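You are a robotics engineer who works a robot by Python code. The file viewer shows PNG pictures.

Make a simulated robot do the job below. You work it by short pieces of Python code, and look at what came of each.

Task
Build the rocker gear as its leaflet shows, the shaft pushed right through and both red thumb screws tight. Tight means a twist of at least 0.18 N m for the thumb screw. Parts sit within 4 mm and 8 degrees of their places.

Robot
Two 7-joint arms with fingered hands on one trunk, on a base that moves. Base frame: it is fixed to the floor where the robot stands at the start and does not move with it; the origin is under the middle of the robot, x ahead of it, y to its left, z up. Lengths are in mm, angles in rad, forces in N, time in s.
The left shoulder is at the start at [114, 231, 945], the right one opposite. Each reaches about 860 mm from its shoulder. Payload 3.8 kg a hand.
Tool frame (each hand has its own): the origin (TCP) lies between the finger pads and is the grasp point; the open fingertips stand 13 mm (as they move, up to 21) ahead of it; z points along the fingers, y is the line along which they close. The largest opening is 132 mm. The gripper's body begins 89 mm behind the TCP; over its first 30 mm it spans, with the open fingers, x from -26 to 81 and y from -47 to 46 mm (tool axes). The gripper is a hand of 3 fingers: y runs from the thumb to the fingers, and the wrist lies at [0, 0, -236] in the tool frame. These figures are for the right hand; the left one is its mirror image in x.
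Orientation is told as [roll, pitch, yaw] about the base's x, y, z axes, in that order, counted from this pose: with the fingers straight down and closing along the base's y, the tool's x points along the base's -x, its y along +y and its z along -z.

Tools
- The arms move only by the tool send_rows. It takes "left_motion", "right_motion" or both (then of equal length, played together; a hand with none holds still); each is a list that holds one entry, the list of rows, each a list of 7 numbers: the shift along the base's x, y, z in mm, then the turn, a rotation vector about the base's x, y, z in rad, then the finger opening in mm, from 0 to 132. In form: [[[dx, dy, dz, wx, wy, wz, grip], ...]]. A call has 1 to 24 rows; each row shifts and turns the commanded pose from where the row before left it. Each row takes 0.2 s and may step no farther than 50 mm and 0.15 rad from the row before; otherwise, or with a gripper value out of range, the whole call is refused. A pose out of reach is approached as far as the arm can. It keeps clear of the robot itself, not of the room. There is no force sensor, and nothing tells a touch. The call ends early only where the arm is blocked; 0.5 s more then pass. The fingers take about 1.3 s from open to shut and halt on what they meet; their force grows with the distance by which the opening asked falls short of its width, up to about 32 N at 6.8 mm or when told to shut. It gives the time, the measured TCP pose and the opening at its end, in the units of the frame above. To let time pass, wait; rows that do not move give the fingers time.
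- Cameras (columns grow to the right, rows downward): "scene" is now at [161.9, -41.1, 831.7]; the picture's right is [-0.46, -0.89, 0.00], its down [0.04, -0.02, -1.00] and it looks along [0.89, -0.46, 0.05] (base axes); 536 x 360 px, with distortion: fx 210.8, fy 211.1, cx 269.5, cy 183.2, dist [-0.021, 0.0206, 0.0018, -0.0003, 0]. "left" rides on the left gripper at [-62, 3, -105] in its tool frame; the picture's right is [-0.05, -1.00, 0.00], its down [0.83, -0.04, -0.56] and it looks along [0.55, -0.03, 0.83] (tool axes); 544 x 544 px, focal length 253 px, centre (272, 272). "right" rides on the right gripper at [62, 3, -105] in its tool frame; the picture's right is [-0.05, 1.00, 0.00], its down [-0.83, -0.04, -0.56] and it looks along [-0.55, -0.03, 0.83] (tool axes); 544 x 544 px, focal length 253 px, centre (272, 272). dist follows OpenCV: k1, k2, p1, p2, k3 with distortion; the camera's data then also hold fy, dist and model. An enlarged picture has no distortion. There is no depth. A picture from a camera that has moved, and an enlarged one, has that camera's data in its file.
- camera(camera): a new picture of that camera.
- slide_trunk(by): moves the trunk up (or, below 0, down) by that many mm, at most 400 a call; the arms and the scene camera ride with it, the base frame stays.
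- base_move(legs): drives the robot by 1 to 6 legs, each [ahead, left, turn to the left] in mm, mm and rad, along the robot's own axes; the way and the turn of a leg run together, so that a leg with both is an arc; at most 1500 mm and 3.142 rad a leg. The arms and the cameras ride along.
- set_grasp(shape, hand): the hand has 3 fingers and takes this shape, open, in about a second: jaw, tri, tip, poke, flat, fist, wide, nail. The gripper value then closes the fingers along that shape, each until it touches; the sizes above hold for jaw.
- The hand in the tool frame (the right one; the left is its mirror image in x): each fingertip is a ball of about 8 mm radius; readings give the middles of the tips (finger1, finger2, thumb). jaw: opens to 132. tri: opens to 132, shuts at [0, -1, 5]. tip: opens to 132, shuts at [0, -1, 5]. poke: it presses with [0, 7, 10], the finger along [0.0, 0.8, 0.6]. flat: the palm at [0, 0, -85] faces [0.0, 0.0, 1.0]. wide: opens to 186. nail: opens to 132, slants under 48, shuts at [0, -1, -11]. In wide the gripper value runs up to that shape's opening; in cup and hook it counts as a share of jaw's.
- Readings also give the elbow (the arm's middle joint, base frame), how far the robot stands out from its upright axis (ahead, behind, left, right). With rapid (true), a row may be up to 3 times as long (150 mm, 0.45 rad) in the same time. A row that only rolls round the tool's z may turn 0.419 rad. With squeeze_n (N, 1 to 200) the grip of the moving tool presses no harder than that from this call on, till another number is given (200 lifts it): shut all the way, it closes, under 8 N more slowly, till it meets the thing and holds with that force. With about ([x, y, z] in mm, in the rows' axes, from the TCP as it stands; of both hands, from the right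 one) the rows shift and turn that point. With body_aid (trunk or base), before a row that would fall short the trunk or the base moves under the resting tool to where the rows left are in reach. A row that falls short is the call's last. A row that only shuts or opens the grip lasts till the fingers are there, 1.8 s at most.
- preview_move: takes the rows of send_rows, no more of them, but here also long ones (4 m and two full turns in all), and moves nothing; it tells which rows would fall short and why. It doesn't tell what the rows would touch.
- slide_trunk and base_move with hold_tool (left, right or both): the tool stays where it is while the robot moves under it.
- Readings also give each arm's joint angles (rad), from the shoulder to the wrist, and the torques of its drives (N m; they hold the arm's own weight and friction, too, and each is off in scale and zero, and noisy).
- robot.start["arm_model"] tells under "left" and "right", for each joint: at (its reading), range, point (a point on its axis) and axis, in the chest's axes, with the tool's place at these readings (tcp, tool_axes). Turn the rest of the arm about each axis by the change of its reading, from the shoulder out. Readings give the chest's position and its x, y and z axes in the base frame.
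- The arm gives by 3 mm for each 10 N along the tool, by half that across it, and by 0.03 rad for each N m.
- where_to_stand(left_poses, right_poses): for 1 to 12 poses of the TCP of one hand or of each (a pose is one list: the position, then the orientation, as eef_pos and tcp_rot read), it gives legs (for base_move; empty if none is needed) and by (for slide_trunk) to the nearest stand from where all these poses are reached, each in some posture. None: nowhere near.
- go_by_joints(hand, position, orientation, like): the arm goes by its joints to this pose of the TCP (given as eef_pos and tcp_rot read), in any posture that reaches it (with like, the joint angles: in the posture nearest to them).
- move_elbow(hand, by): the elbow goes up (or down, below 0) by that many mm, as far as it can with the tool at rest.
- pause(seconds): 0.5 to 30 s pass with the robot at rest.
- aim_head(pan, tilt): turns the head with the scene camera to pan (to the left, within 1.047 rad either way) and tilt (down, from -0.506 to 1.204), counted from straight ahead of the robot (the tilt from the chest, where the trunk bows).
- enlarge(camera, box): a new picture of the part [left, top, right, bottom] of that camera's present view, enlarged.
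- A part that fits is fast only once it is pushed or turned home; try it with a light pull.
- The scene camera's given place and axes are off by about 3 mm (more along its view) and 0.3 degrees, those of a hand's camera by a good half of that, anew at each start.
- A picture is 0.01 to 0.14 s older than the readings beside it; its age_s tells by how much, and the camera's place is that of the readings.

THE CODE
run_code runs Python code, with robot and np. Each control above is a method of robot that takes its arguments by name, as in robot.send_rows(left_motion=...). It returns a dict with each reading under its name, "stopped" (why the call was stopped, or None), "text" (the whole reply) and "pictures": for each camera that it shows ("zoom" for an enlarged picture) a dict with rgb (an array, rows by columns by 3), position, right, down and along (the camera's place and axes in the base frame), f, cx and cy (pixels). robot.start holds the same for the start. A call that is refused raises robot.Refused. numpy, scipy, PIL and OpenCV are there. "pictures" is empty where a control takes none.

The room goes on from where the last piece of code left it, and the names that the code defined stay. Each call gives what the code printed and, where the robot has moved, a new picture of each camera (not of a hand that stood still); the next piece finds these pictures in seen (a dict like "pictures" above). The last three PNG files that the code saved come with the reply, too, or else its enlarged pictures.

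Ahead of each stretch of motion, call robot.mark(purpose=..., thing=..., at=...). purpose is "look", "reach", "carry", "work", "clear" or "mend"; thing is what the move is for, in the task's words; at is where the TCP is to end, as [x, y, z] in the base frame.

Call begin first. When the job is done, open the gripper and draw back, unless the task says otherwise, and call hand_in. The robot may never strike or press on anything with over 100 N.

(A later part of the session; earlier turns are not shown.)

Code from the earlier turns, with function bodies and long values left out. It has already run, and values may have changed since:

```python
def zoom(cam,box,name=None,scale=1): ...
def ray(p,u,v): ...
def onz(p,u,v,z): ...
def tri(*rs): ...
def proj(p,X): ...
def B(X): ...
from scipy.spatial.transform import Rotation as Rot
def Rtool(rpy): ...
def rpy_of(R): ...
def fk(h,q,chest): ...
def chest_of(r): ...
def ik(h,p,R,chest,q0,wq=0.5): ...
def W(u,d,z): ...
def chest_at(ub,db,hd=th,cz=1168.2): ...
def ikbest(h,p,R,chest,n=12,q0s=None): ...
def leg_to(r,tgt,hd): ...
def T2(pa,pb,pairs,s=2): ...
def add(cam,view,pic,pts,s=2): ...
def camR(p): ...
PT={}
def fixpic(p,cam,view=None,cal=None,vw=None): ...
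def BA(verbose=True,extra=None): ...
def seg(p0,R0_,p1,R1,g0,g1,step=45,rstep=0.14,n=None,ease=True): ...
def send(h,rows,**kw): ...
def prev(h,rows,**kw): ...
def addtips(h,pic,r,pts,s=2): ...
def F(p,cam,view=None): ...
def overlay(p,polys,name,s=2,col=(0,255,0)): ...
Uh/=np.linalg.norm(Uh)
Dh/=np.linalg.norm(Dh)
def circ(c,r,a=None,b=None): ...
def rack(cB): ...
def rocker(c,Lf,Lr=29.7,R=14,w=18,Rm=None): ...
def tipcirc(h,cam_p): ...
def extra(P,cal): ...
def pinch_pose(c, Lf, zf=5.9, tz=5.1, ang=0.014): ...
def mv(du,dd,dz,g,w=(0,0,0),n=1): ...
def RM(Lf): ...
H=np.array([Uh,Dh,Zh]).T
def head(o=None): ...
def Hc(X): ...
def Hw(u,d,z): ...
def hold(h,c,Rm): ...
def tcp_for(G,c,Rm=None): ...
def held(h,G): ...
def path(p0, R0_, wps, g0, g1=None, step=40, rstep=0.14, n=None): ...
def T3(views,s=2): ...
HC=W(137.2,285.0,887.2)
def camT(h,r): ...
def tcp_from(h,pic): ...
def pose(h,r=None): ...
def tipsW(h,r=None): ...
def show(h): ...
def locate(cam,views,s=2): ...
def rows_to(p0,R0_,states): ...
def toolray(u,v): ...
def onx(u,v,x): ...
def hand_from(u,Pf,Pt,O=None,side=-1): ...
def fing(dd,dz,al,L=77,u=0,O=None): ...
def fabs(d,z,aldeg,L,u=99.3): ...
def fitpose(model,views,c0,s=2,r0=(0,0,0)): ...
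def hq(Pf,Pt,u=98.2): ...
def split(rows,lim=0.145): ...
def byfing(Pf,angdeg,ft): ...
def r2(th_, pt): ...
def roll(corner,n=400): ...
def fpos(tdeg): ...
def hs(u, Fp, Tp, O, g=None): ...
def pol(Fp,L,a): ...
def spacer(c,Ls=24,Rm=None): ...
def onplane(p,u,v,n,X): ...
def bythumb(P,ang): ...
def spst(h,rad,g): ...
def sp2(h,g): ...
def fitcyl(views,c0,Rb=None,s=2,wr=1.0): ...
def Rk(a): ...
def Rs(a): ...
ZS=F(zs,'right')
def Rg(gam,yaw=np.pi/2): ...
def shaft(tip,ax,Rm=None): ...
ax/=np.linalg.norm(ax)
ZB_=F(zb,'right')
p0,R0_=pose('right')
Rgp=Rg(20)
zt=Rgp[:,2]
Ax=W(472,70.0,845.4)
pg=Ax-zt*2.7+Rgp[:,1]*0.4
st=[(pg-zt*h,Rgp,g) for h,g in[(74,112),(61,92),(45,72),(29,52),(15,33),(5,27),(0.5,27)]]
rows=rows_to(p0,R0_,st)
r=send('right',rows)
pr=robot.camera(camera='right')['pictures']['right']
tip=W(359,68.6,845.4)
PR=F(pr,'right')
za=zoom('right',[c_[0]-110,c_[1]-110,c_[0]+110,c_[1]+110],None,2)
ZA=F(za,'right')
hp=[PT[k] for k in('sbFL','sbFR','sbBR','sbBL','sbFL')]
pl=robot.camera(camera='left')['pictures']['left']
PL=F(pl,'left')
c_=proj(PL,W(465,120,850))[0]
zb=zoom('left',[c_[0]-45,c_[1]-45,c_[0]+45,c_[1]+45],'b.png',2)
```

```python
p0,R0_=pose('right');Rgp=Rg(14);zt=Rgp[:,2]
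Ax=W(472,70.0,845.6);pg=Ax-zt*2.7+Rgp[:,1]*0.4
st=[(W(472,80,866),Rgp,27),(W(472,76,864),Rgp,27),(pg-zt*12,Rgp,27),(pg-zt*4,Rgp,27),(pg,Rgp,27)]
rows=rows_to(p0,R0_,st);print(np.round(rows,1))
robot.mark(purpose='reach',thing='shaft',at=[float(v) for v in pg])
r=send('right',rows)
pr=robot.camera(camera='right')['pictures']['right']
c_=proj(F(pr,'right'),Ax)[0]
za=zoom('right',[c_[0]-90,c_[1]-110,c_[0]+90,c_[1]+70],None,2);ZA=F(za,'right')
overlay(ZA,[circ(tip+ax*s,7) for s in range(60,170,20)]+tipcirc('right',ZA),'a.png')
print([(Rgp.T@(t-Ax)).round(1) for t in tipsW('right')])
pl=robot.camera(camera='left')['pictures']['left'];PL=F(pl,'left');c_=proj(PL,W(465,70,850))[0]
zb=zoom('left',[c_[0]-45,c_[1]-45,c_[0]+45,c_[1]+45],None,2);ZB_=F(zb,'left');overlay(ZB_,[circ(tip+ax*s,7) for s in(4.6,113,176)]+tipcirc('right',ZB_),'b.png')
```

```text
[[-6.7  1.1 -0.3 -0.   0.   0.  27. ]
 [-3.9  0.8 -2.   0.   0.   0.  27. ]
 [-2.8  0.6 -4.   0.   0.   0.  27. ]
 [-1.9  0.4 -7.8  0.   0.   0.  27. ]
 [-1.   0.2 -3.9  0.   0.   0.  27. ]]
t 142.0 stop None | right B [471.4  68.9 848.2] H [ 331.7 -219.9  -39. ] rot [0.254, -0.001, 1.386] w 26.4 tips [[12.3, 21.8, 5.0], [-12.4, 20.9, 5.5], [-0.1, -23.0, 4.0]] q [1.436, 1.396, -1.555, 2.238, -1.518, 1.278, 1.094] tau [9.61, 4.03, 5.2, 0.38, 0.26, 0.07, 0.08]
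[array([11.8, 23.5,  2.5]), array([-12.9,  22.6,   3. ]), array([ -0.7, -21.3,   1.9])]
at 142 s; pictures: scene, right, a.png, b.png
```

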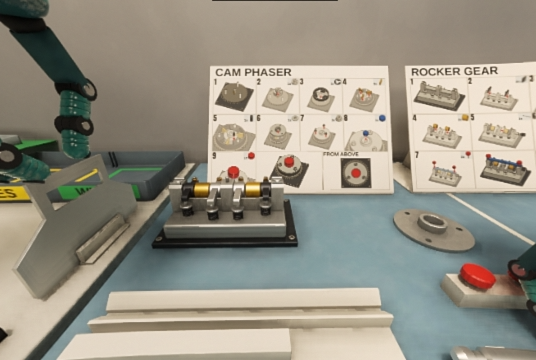

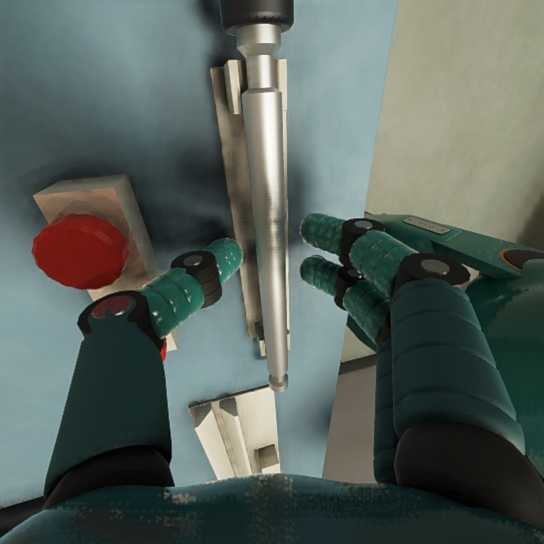

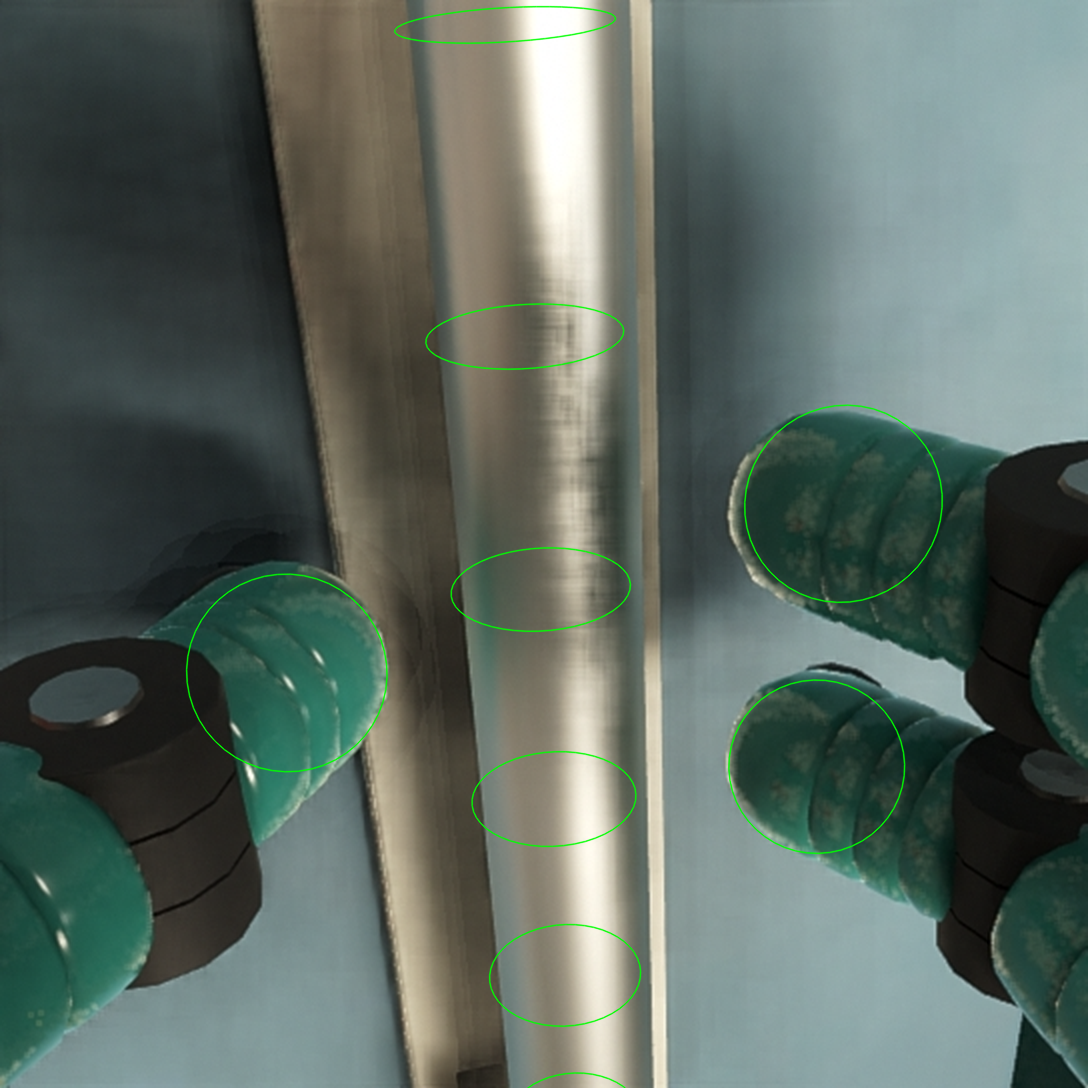

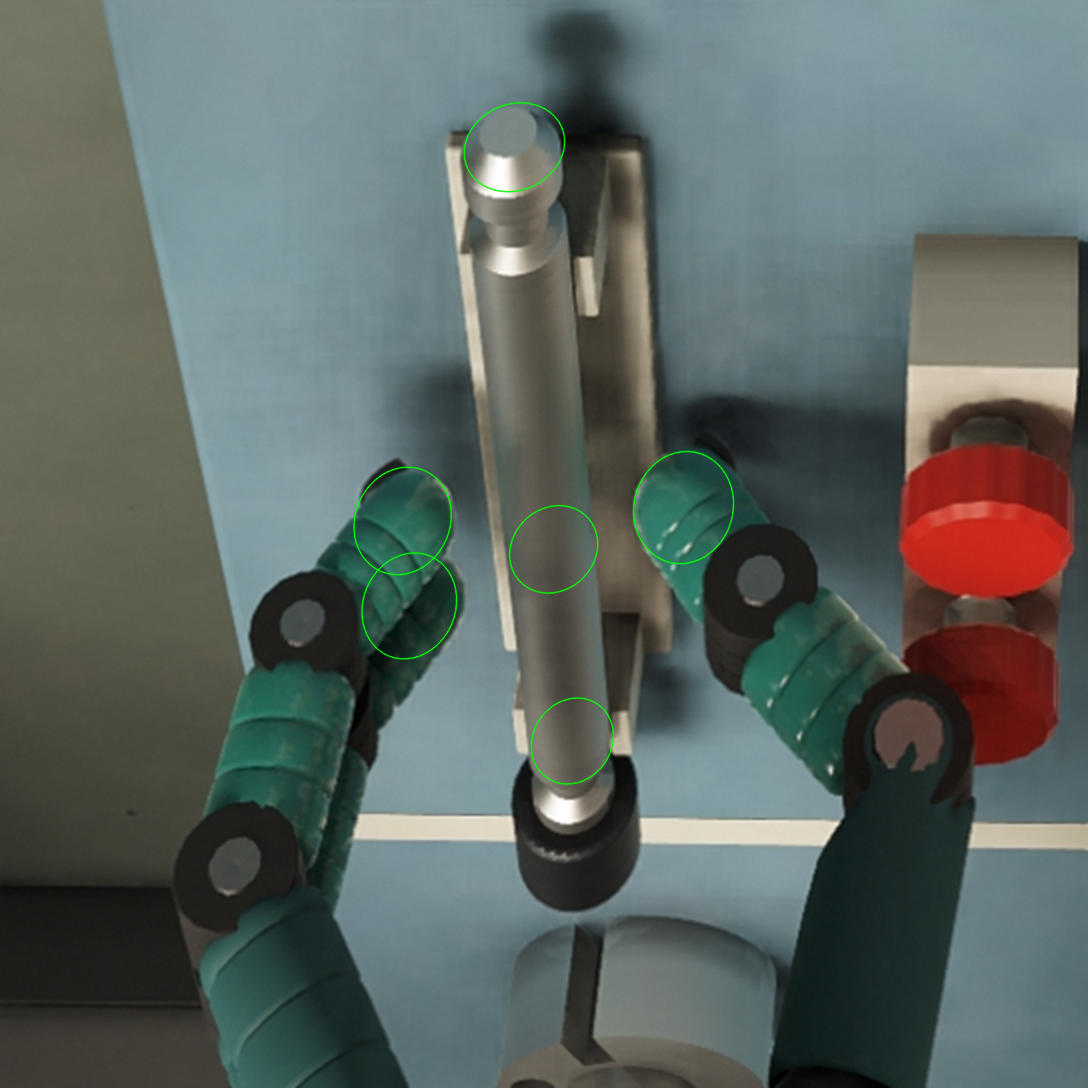

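```python
r=send('right',mv(0,0,0,0)+mv(0,0,0,0),squeeze_n=15)
G=hold('right',W(359,67.7,845.5),Rot.from_rotvec([0,0,0]).as_matrix()@np.stack([ax,np.cross([0,0,1],ax),[0,0,1]],1))
robot.mark(purpose='carry',thing='shaft to the bore of the right pedestal',at=[float(v) for v in Hw(212,0,4)])
r=send('right',mv(0,0,2,0)+mv(0,0,5,0)+mv(0,0,11,0)+mv(0,1,12,0)+mv(0,2,6,0))
pr=robot.camera(camera='right')['pictures']['right'];PR=F(pr,'right')
c,Rm=held('right',G);overlay(PR,shaft(c,Rm[:,0]),'a.png')
pl=robot.camera(camera='left')['pictures']['left'];PL=F(pl,'left');c_=proj(PL,W(465,70,880))[0]
zb=zoom('left',[c_[0]-45,c_[1]-45,c_[0]+45,c_[1]+45],None,2);ZB_=F(zb,'left');overlay(ZB_,shaft(c,Rm[:,0]),'b.png')
```

```text
t 143.4 stop None | right B [471.6  69.1 847.6] H [ 331.9 -219.7  -39.6] rot [0.253, -0.001, 1.386] w 9.7 tips [[12.2, 11.4, 5.1], [-12.0, 10.9, 5.6], [0.1, -14.4, 3.3]] q [1.435, 1.396, -1.555, 2.236, -1.52, 1.276, 1.094] tau [10.48, 4.29, 5.65, 0.51, 0.33, 0.15, 0.06]
t 144.7 stop None | right B [471.4  72.3 884.3] H [ 331.7 -216.6   -2.9] rot [0.254, -0.001, 1.386] w 9.7 tips [[12.2, 11.4, 5.1], [-12.0, 10.9, 5.6], [-0.6, -13.3, 3.7]] q [1.492, 1.442, -1.504, 2.26, -1.431, 1.34, 1.08] tau [10.39, 4.13, 5.75, -0.11, 0.44, 0.25, 0.03]
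at 145 s; pictures: scene, right, a.png, b.png
```

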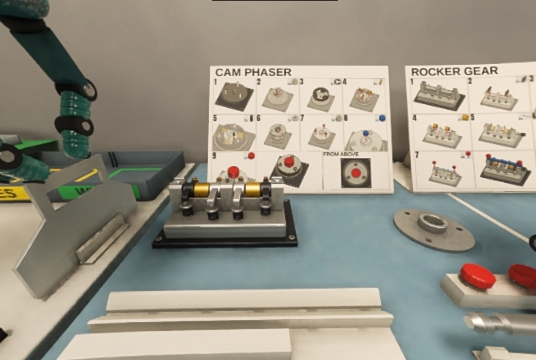

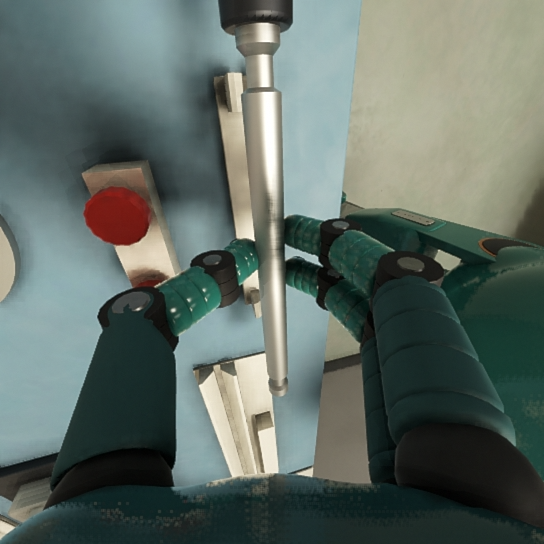

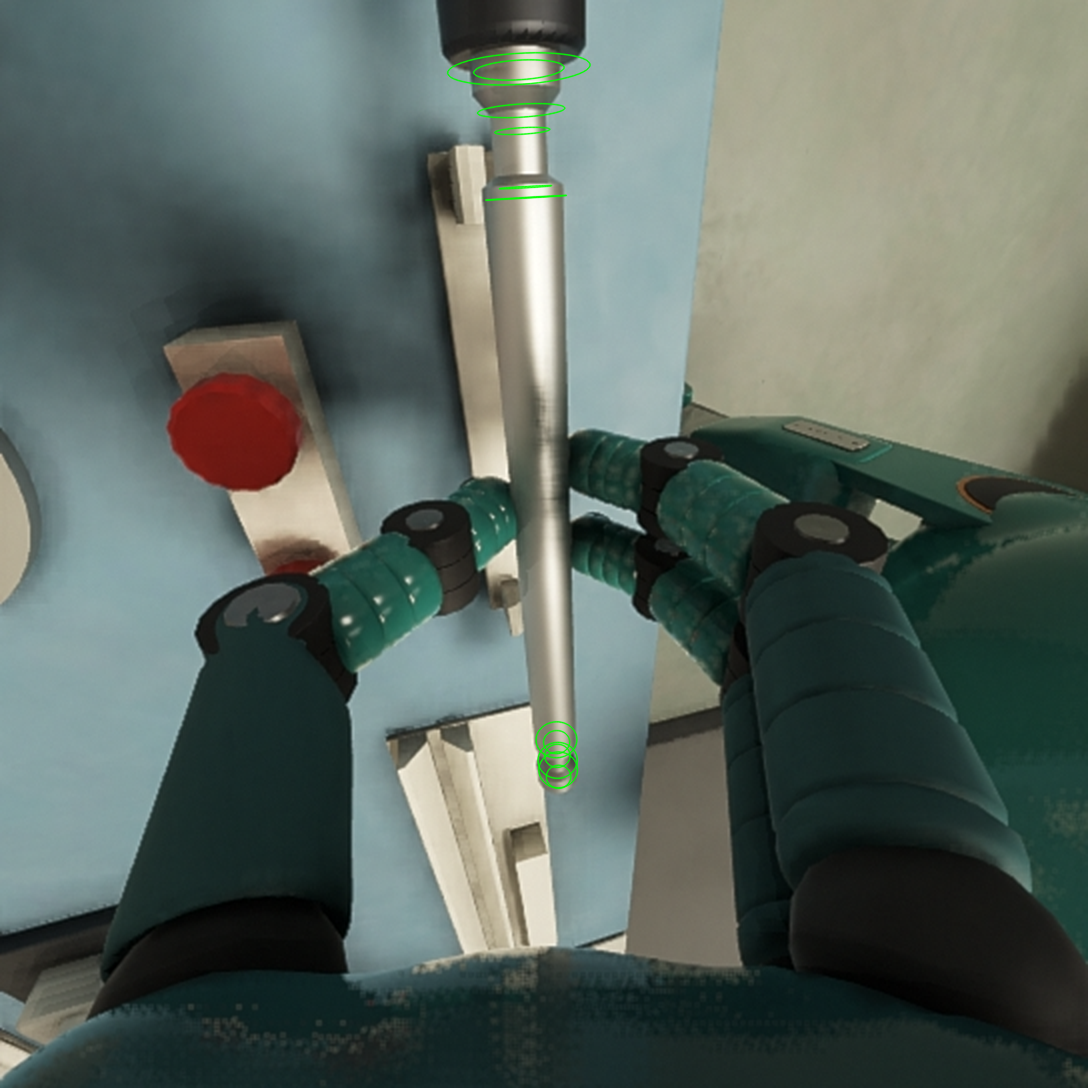

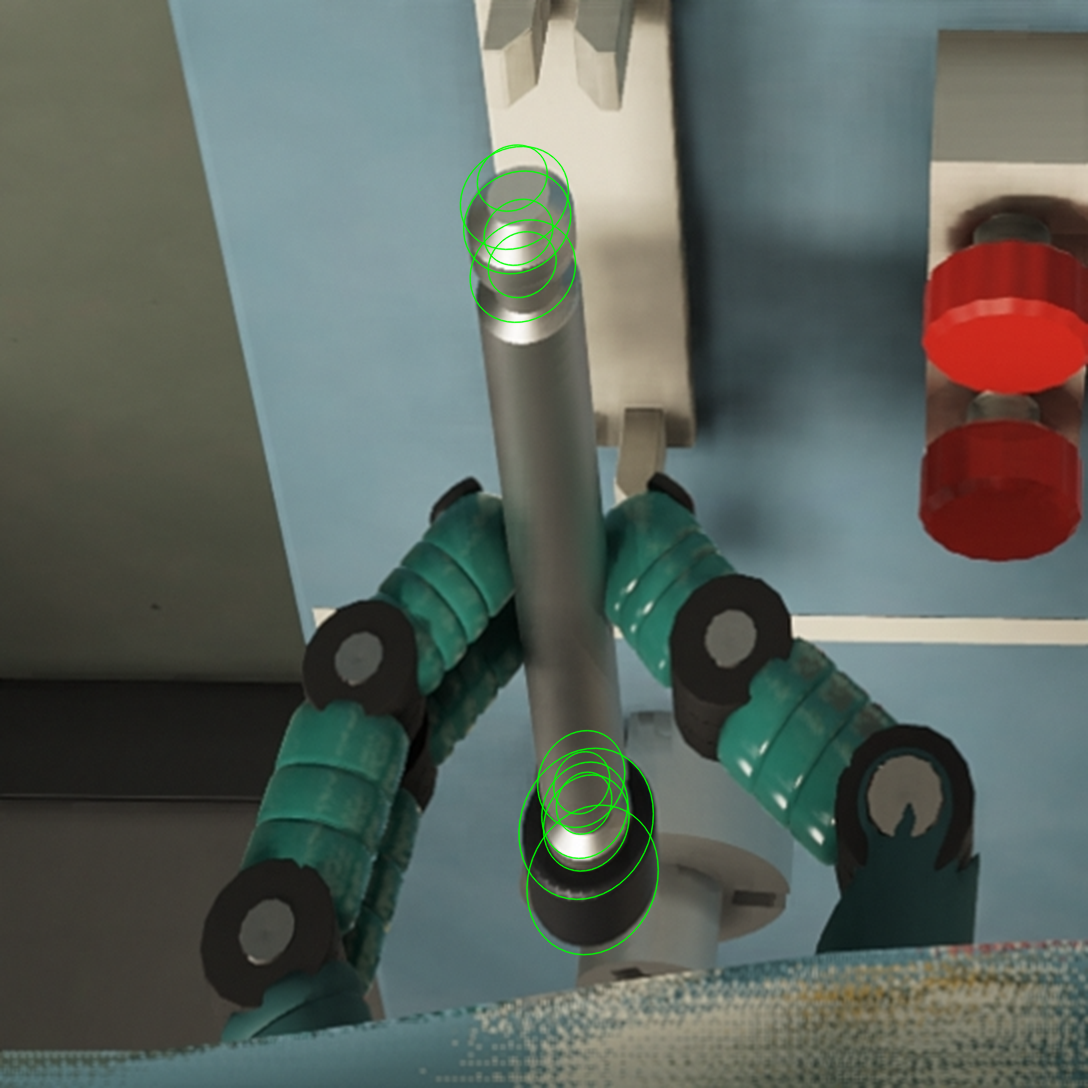

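```python
c,Rm=held('right',G)
Rm=Rot.from_rotvec(np.radians(1.0)*Dh).as_matrix()@Rm
G=hold('right',c+[0,0,2.6],Rm)
p0,R0_=pose('right')
def Rsh(a): return H@Rot.from_rotvec([np.radians(a),0,0]).as_matrix()
pe,Re=tcp_for(G,Hw(102,0,0),Rsh(4))
wps=[tcp_for(G,W(345,105,895),Rsh(1)),tcp_for(G,W(275,245,895),Rsh(3.5)),tcp_for(G,Hw(116,-3,1),Rsh(4)),(pe,Re)]
rows=path(p0,R0_,wps,0,step=32);print(np.round(rows,1),rpy_of(Re));prev('right',rows)
r=send('right',rows)
pr=robot.camera(camera='right')['pictures']['right'];PR=F(pr,'right')
c_=proj(PR,Hw(100,0,0))[0]
za=zoom('right',[c_[0]-45,c_[1]-45,c_[0]+45,c_[1]+45],'c.png',2);ZA=F(za,'right')
ps=robot.camera(camera='scene')['pictures']['scene']
c_=proj(F(ps,'scene'),Hw(135,0,0))[0]
gs=zoom('scene',[c_[0]-54,c_[1]-36,c_[0]+54,c_[1]+36],None,2);GS=F(gs,'scene')
c,Rm=held('right',G);overlay(GS,shaft(c,Rm[:,0]),'b.png');print(Hc(c),H.T@Rm[:,0])
overlay(ZA,shaft(c,Rm[:,0])[:6]+head(HC),'a.png')
```

```text
[[13.9  2.6  4.7 -0.  -0.  -0.   0. ]
 [27.9  5.7  7.5 -0.  -0.  -0.   0. ]
 [28.7  7.8 -0.  -0.  -0.   0.   0. ]
 [28.7  7.8 -0.  -0.  -0.  -0.   0. ]
 [28.7  7.8 -0.  -0.  -0.   0.   0. ]
 [28.7  7.8 -0.  -0.  -0.  -0.   0. ]
 [28.7  7.8 -0.  -0.  -0.  -0.   0. ]
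 [27.9  9.1 -4.2 -0.  -0.   0.   0. ]
 [17.3  8.9 -2.8 -0.  -0.   0.   0. ]
 [ 4.   9.6 -0.7  0.   0.   0.   0. ]] [0.18 0.02 1.38]
every row is in reach
right fingertips at the last pose, as now bent (base frame): [[1142.0, -723.0, 885.0], [1146.0, -700.0, 885.0], [1169.0, -716.0, 881.0]]
t 147.1 stop None | right B [351.7 286.8 890. ] H [214.5  -0.7   2.8] rot [0.188, 0.016, 1.387] w 9.7 tips [[12.2, 11.4, 5.1], [-12.0, 10.9, 5.6], [-0.5, -14.2, 3.2]] q [1.656, 0.792, -1.477, 1.349, -1.363, 1.487, 0.86] tau [18.75, 4.69, 6.81, -0.46, 0.18, 0.1, 0.11]
[101.85  -0.9    1.41] [ 1.  0. -0.]
at 147 s; pictures: scene, right, c.png, b.png, a.png
```

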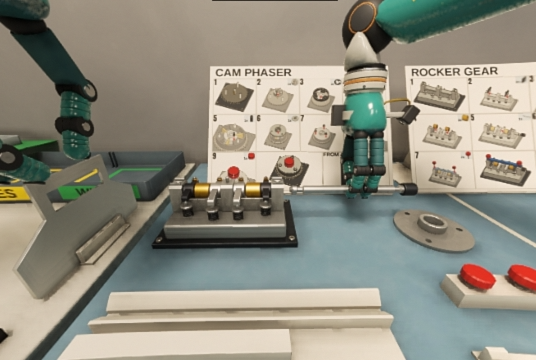

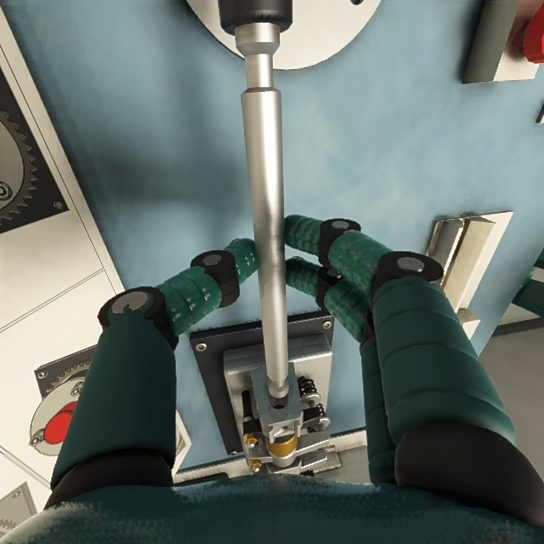

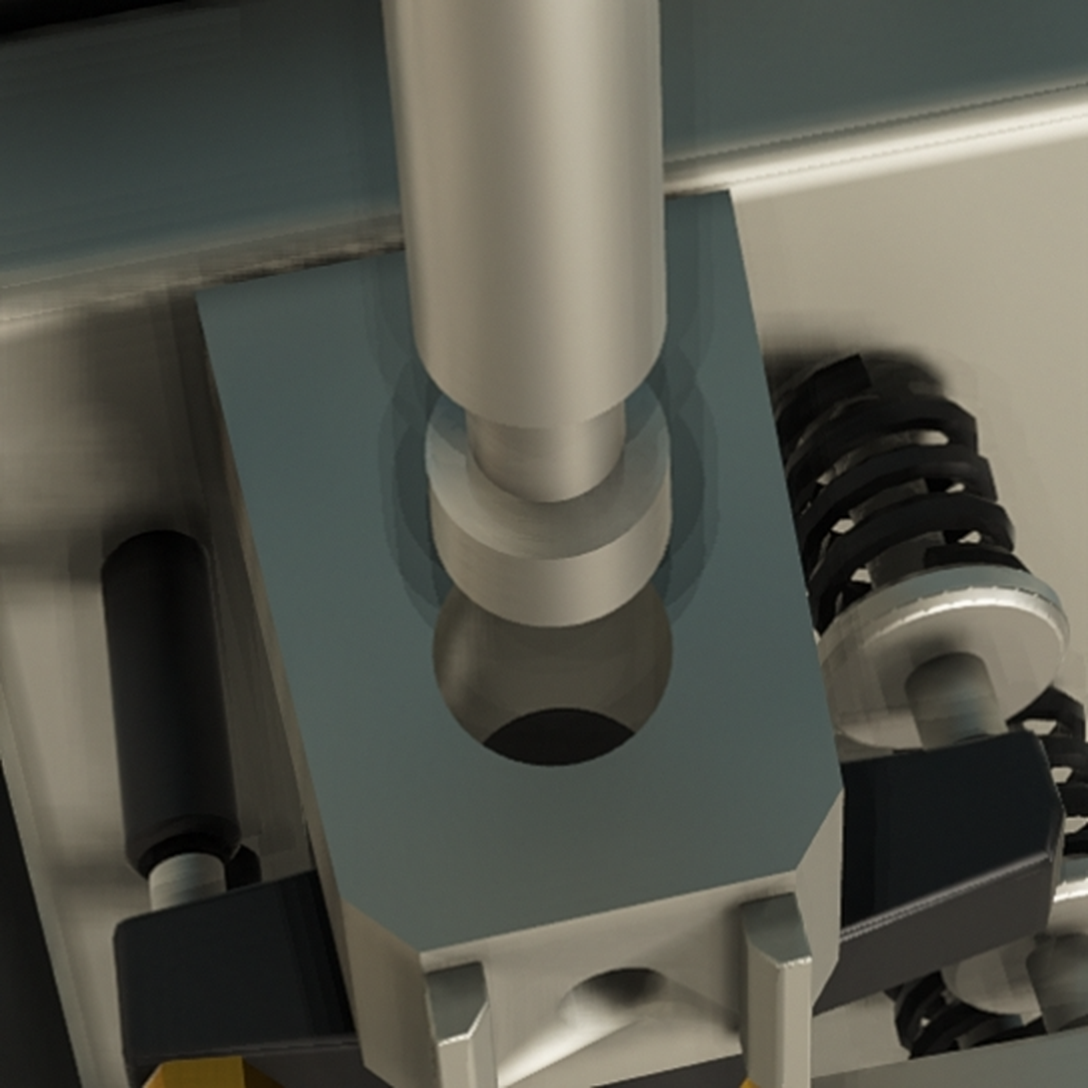

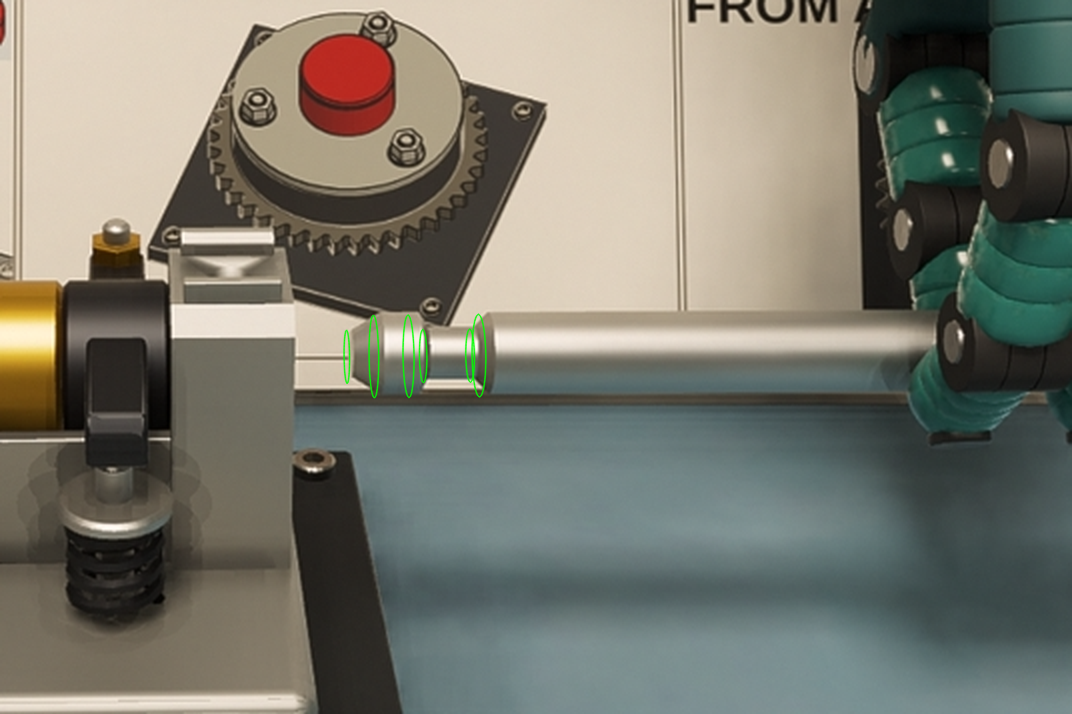

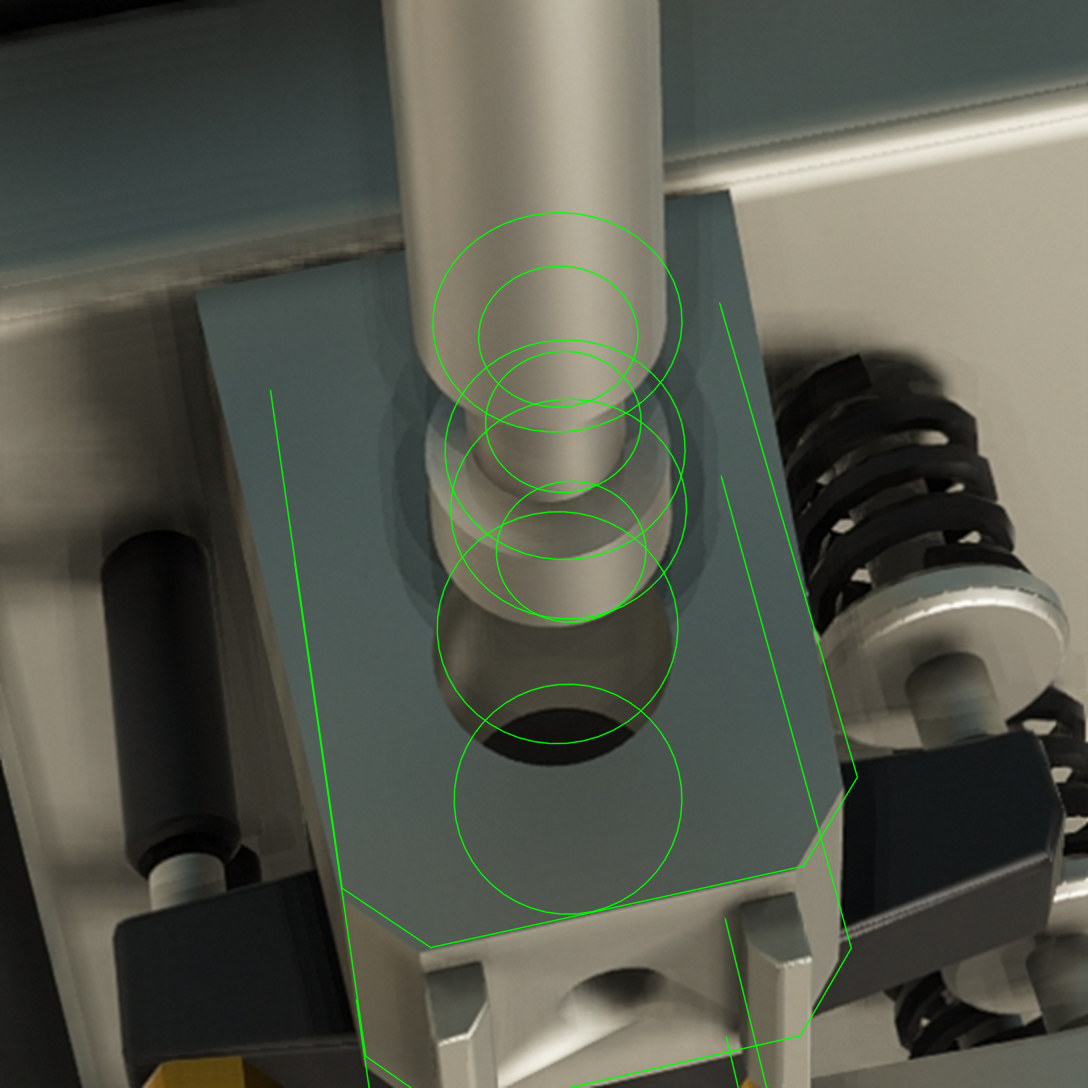

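```python
c_=proj(F(ps,'scene'),Hw(290,0,0))[0]
g2=zoom('scene',[c_[0]-36,c_[1]-24,c_[0]+36,c_[1]+24],None,2);G2=F(g2,'scene');overlay(G2,shaft(c,Rm[:,0]),'c.png')
robot.mark(purpose='work',thing='push the shaft through the pedestals, rockers and spacers',at=[float(v) for v in Hw(118,0,3)])
r=send('right',mv(-5,0,-0.4,0)+mv(-7,0,0,0)+mv(-8,0,0,0)+mv(-9,0,0,0)+mv(-9,0,0,0))
pr=robot.camera(camera='right')['pictures']['right'];PR=F(pr,'right')
c_=proj(PR,Hw(90,0,0))[0]
za=zoom('right',[c_[0]-60,c_[1]-60,c_[0]+60,c_[1]+60],'a.png',2);ZA=F(za,'right')
ps=robot.camera(camera='scene')['pictures']['scene']
c_=proj(F(ps,'scene'),Hw(90,0,0))[0]
gs=zoom('scene',[c_[0]-66,c_[1]-44,c_[0]+66,c_[1]+44],None,2);GS=F(gs,'scene')
c,Rm=held('right',G);overlay(GS,shaft(c,Rm[:,0]),'b.png');print(Hc(c),H.T@Rm[:,0])
```

```text
t 148.5 stop None | right B [313.9 287.7 889.6] H [176.7   0.7   2.4] rot [0.186, 0.016, 1.388] w 9.6 tips [[12.2, 11.4, 5.1], [-12.0, 10.9, 5.6], [-0.5, -14.2, 3.2]] q [1.676, 0.698, -1.473, 1.292, -1.363, 1.492, 0.901] tau [18.88, 4.69, 6.76, -0.58, 0.23, 0.1, 0.1]
[64.06  0.36  1.  ] [ 1.  0. -0.]
at 148 s; pictures: scene, right, c.png, a.png, b.png
```

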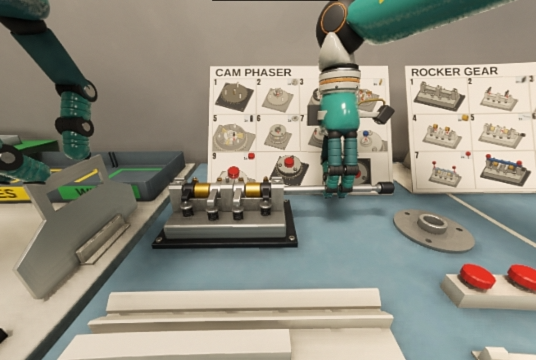

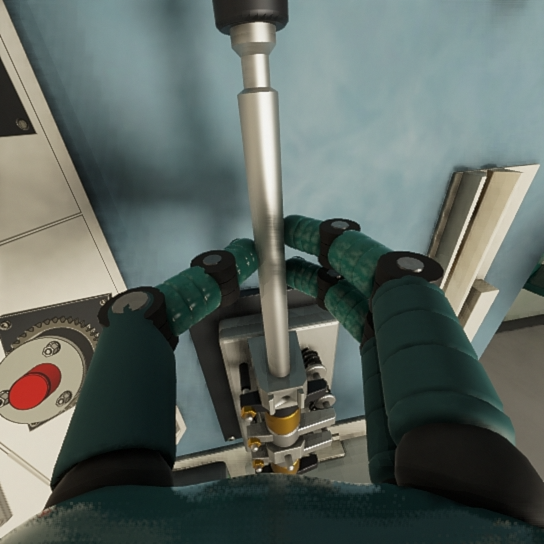

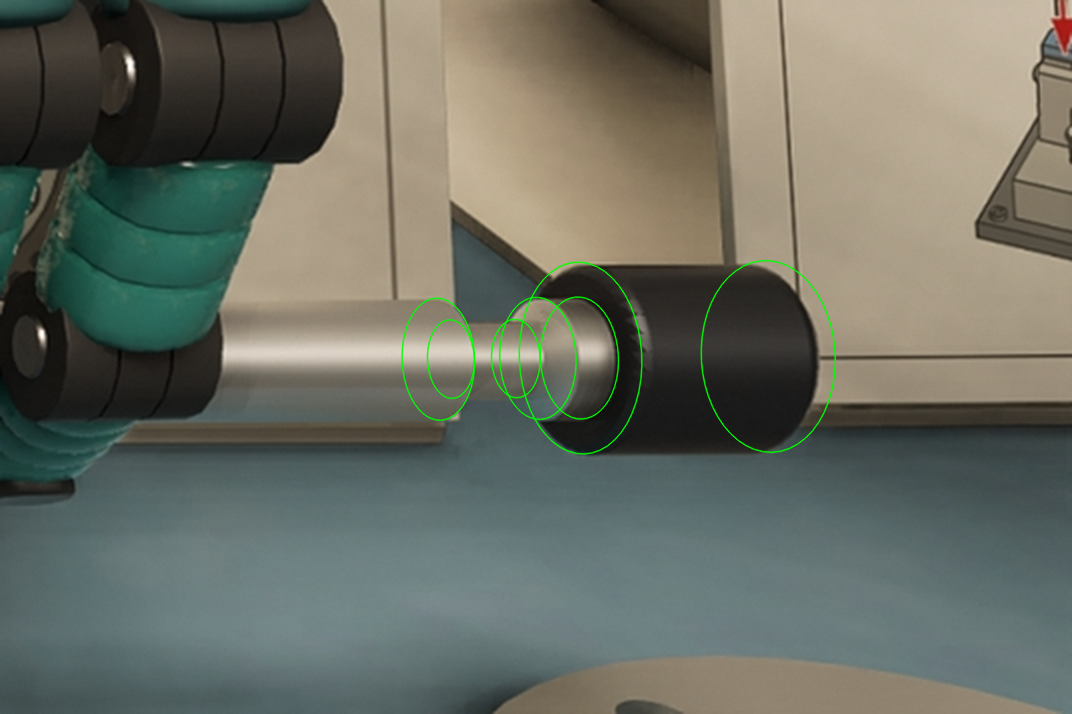

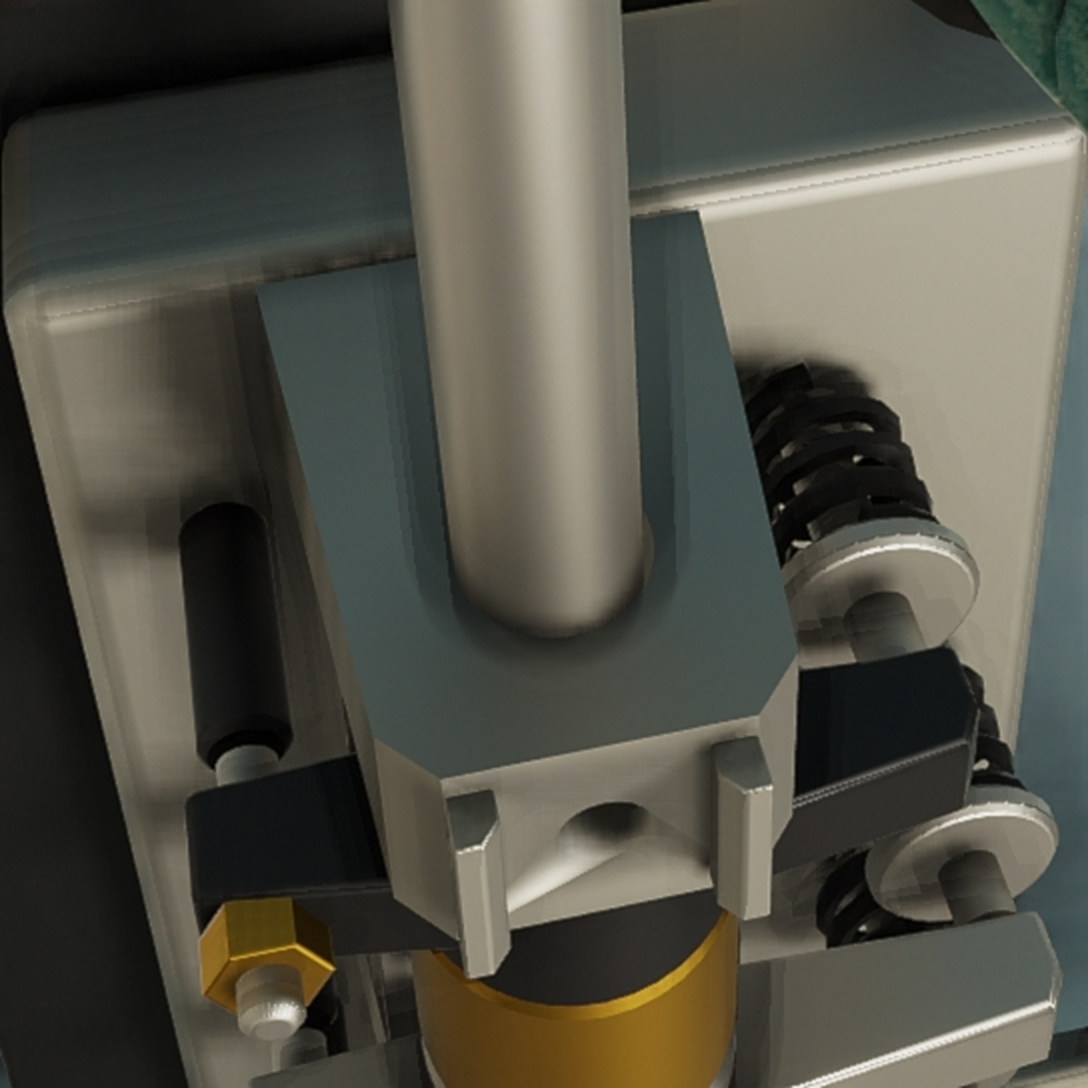

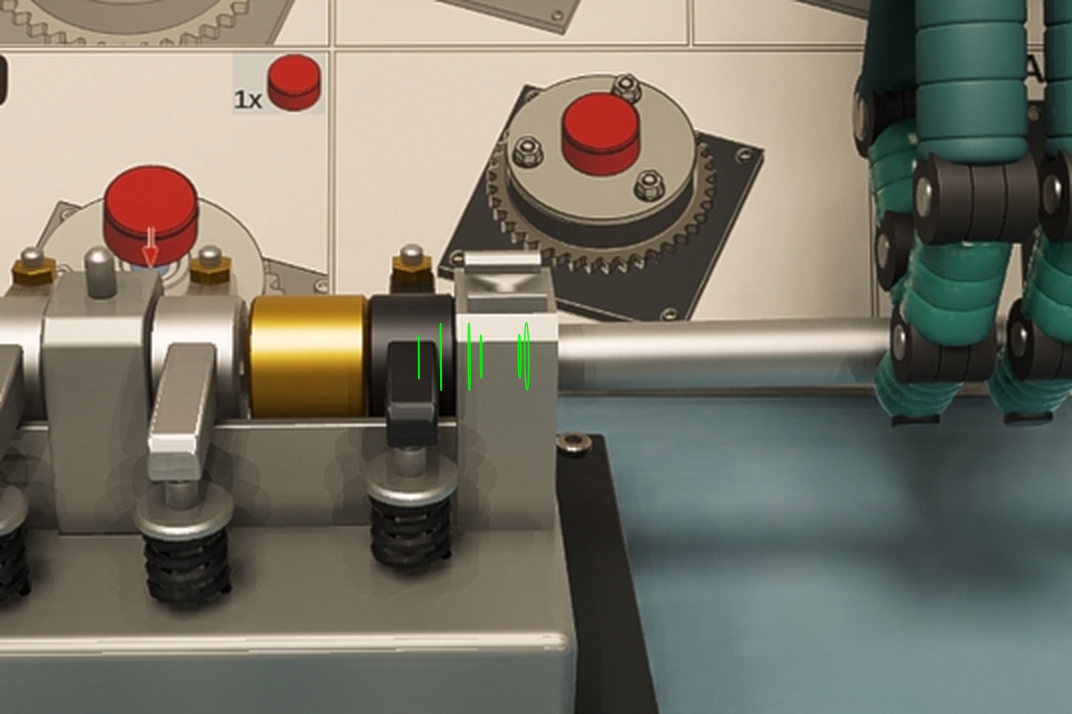

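```python
r=send('right',mv(-7,-0.9,0,0)+mv(-11,0,0,0)+mv(-12,0,0,0)+mv(-12,0,0,0)+mv(-10,0,0,0)+mv(-7,0,0,0)+mv(-3.5,0,0,0))
pr=robot.camera(camera='right')['pictures']['right'];PR=F(pr,'right')
c,Rm=held('right',G);overlay(PR,shaft(c,Rm[:,0])[6:],'a.png');print(Hc(c),H.T@Rm[:,0])
ps=robot.camera(camera='scene')['pictures']['scene']
c_=proj(F(ps,'scene'),Hw(100,0,0))[0]
gs=zoom('scene',[c_[0]-75,c_[1]-50,c_[0]+75,c_[1]+50],None,2);GS=F(gs,'scene')
overlay(GS,shaft(c,Rm[:,0]),'b.png')
```

```text
t 150.2 stop None | right B [251.8 285.9 889. ] H [114.6  -0.5   1.8] rot [0.186, 0.017, 1.387] w 9.6 tips [[12.2, 11.4, 5.1], [-12.0, 10.9, 5.6], [-0.5, -14.2, 3.2]] q [1.709, 0.541, -1.466, 1.185, -1.358, 1.501, 0.956] tau [19.54, 4.79, 6.59, -0.81, 0.26, 0.13, 0.1]
[ 2.01 -0.73  0.32] [1. 0. 0.]
at 150 s; pictures: scene, right, a.png, b.png
```

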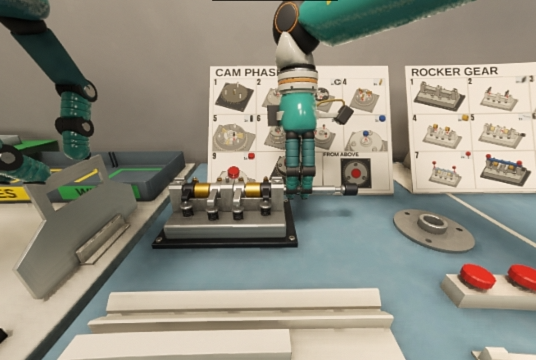

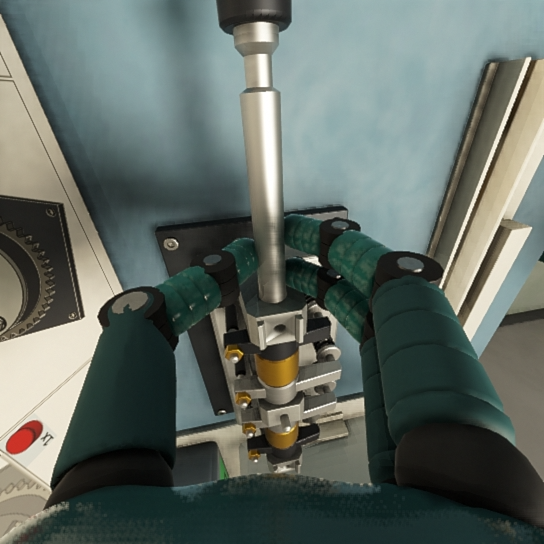

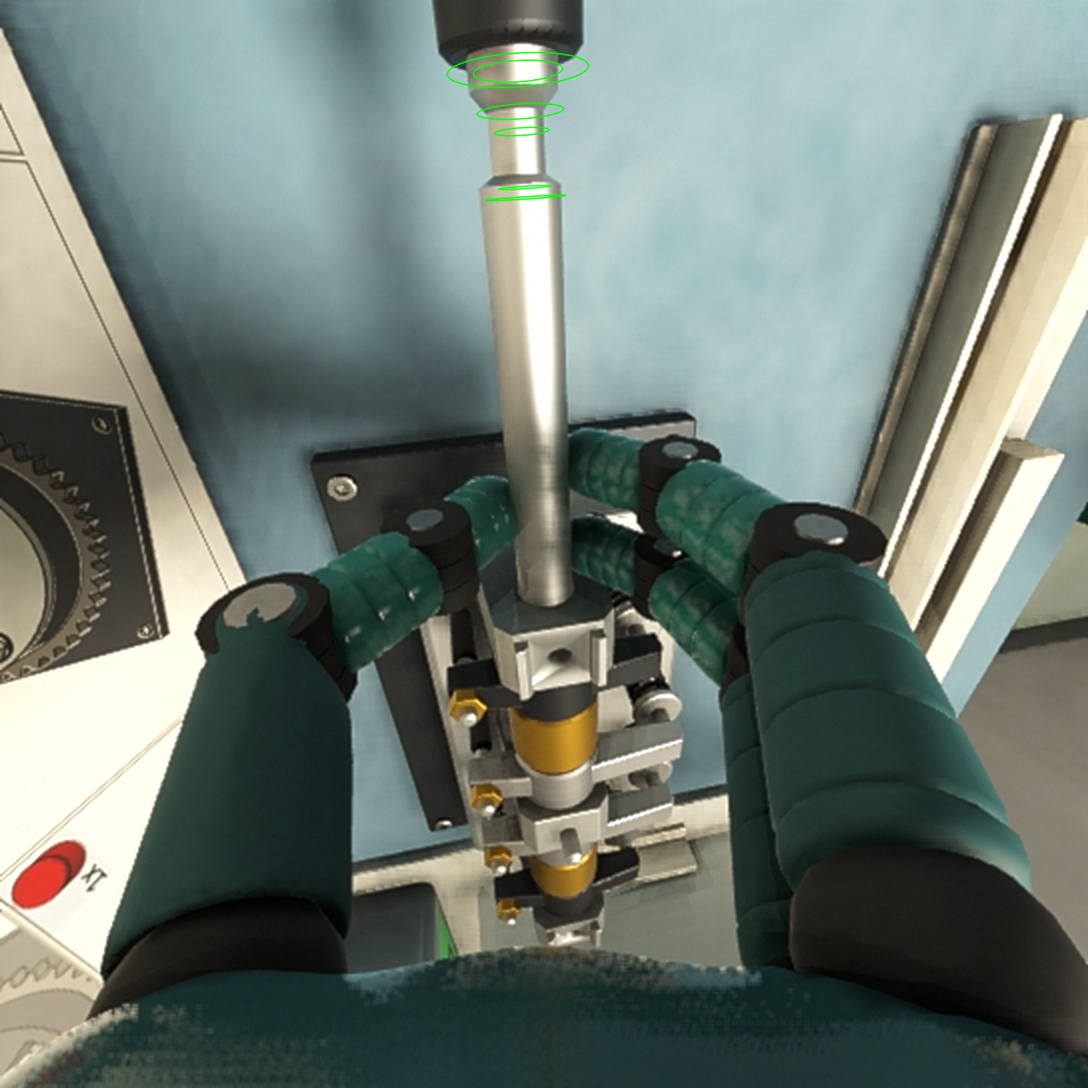

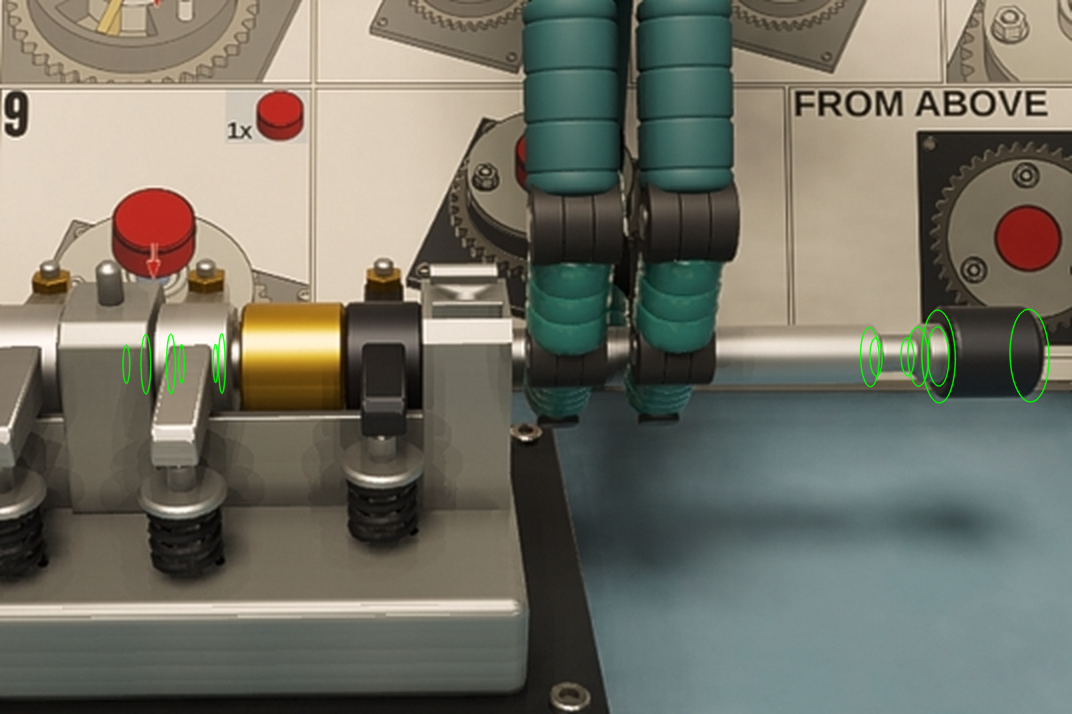

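```python
rows=mv(0,0,0,34)+mv(12,0,0,34)+mv(32,0,0,34)+mv(40,0,0,34)+mv(30,0,0,34)+mv(13,0,0,34)+mv(2,3,0,0)+mv(0,4.5,1.5,0)+mv(0,0,0,0)
r=send('right',rows)
print([Hc(t).round(1) for t in tipsW('right')])
pr=robot.camera(camera='right')['pictures']['right'];PR=F(pr,'right')
ps=robot.camera(camera='scene')['pictures']['scene']
c_=proj(F(ps,'scene'),Hw(200,0,0))[0]
gs=zoom('scene',[c_[0]-51,c_[1]-34,c_[0]+51,c_[1]+34],None,2);GS=F(gs,'scene')
overlay(GS,shaft(Hw(2,0,0.8),Uh),'b.png')
c_=proj(PR,Hw(215,0,0))[0]
za=zoom('right',[c_[0]-70,c_[1]-70,c_[0]+70,c_[1]+70],'a.png',2)
```

```text
t 153.3 stop None | right B [381.  294.4 890.8] H [243.9   6.6   3.6] rot [0.185, 0.016, 1.388] w 10.4 tips [[12.2, 12.1, 5.3], [-12.8, 12.0, 5.3], [0.3, -14.7, 3.5]] q [1.637, 0.838, -1.464, 1.33, -1.372, 1.499, 0.796] tau [17.71, 4.48, 6.06, -0.35, 0.16, 0.13, 0.11]
[array([256.2,  -6.2,   0.8]), array([231.2,  -6.2,   0.4]), array([244.2,  20.4,  -2.6])]
at 154 s; pictures: scene, right, b.png, a.png
```

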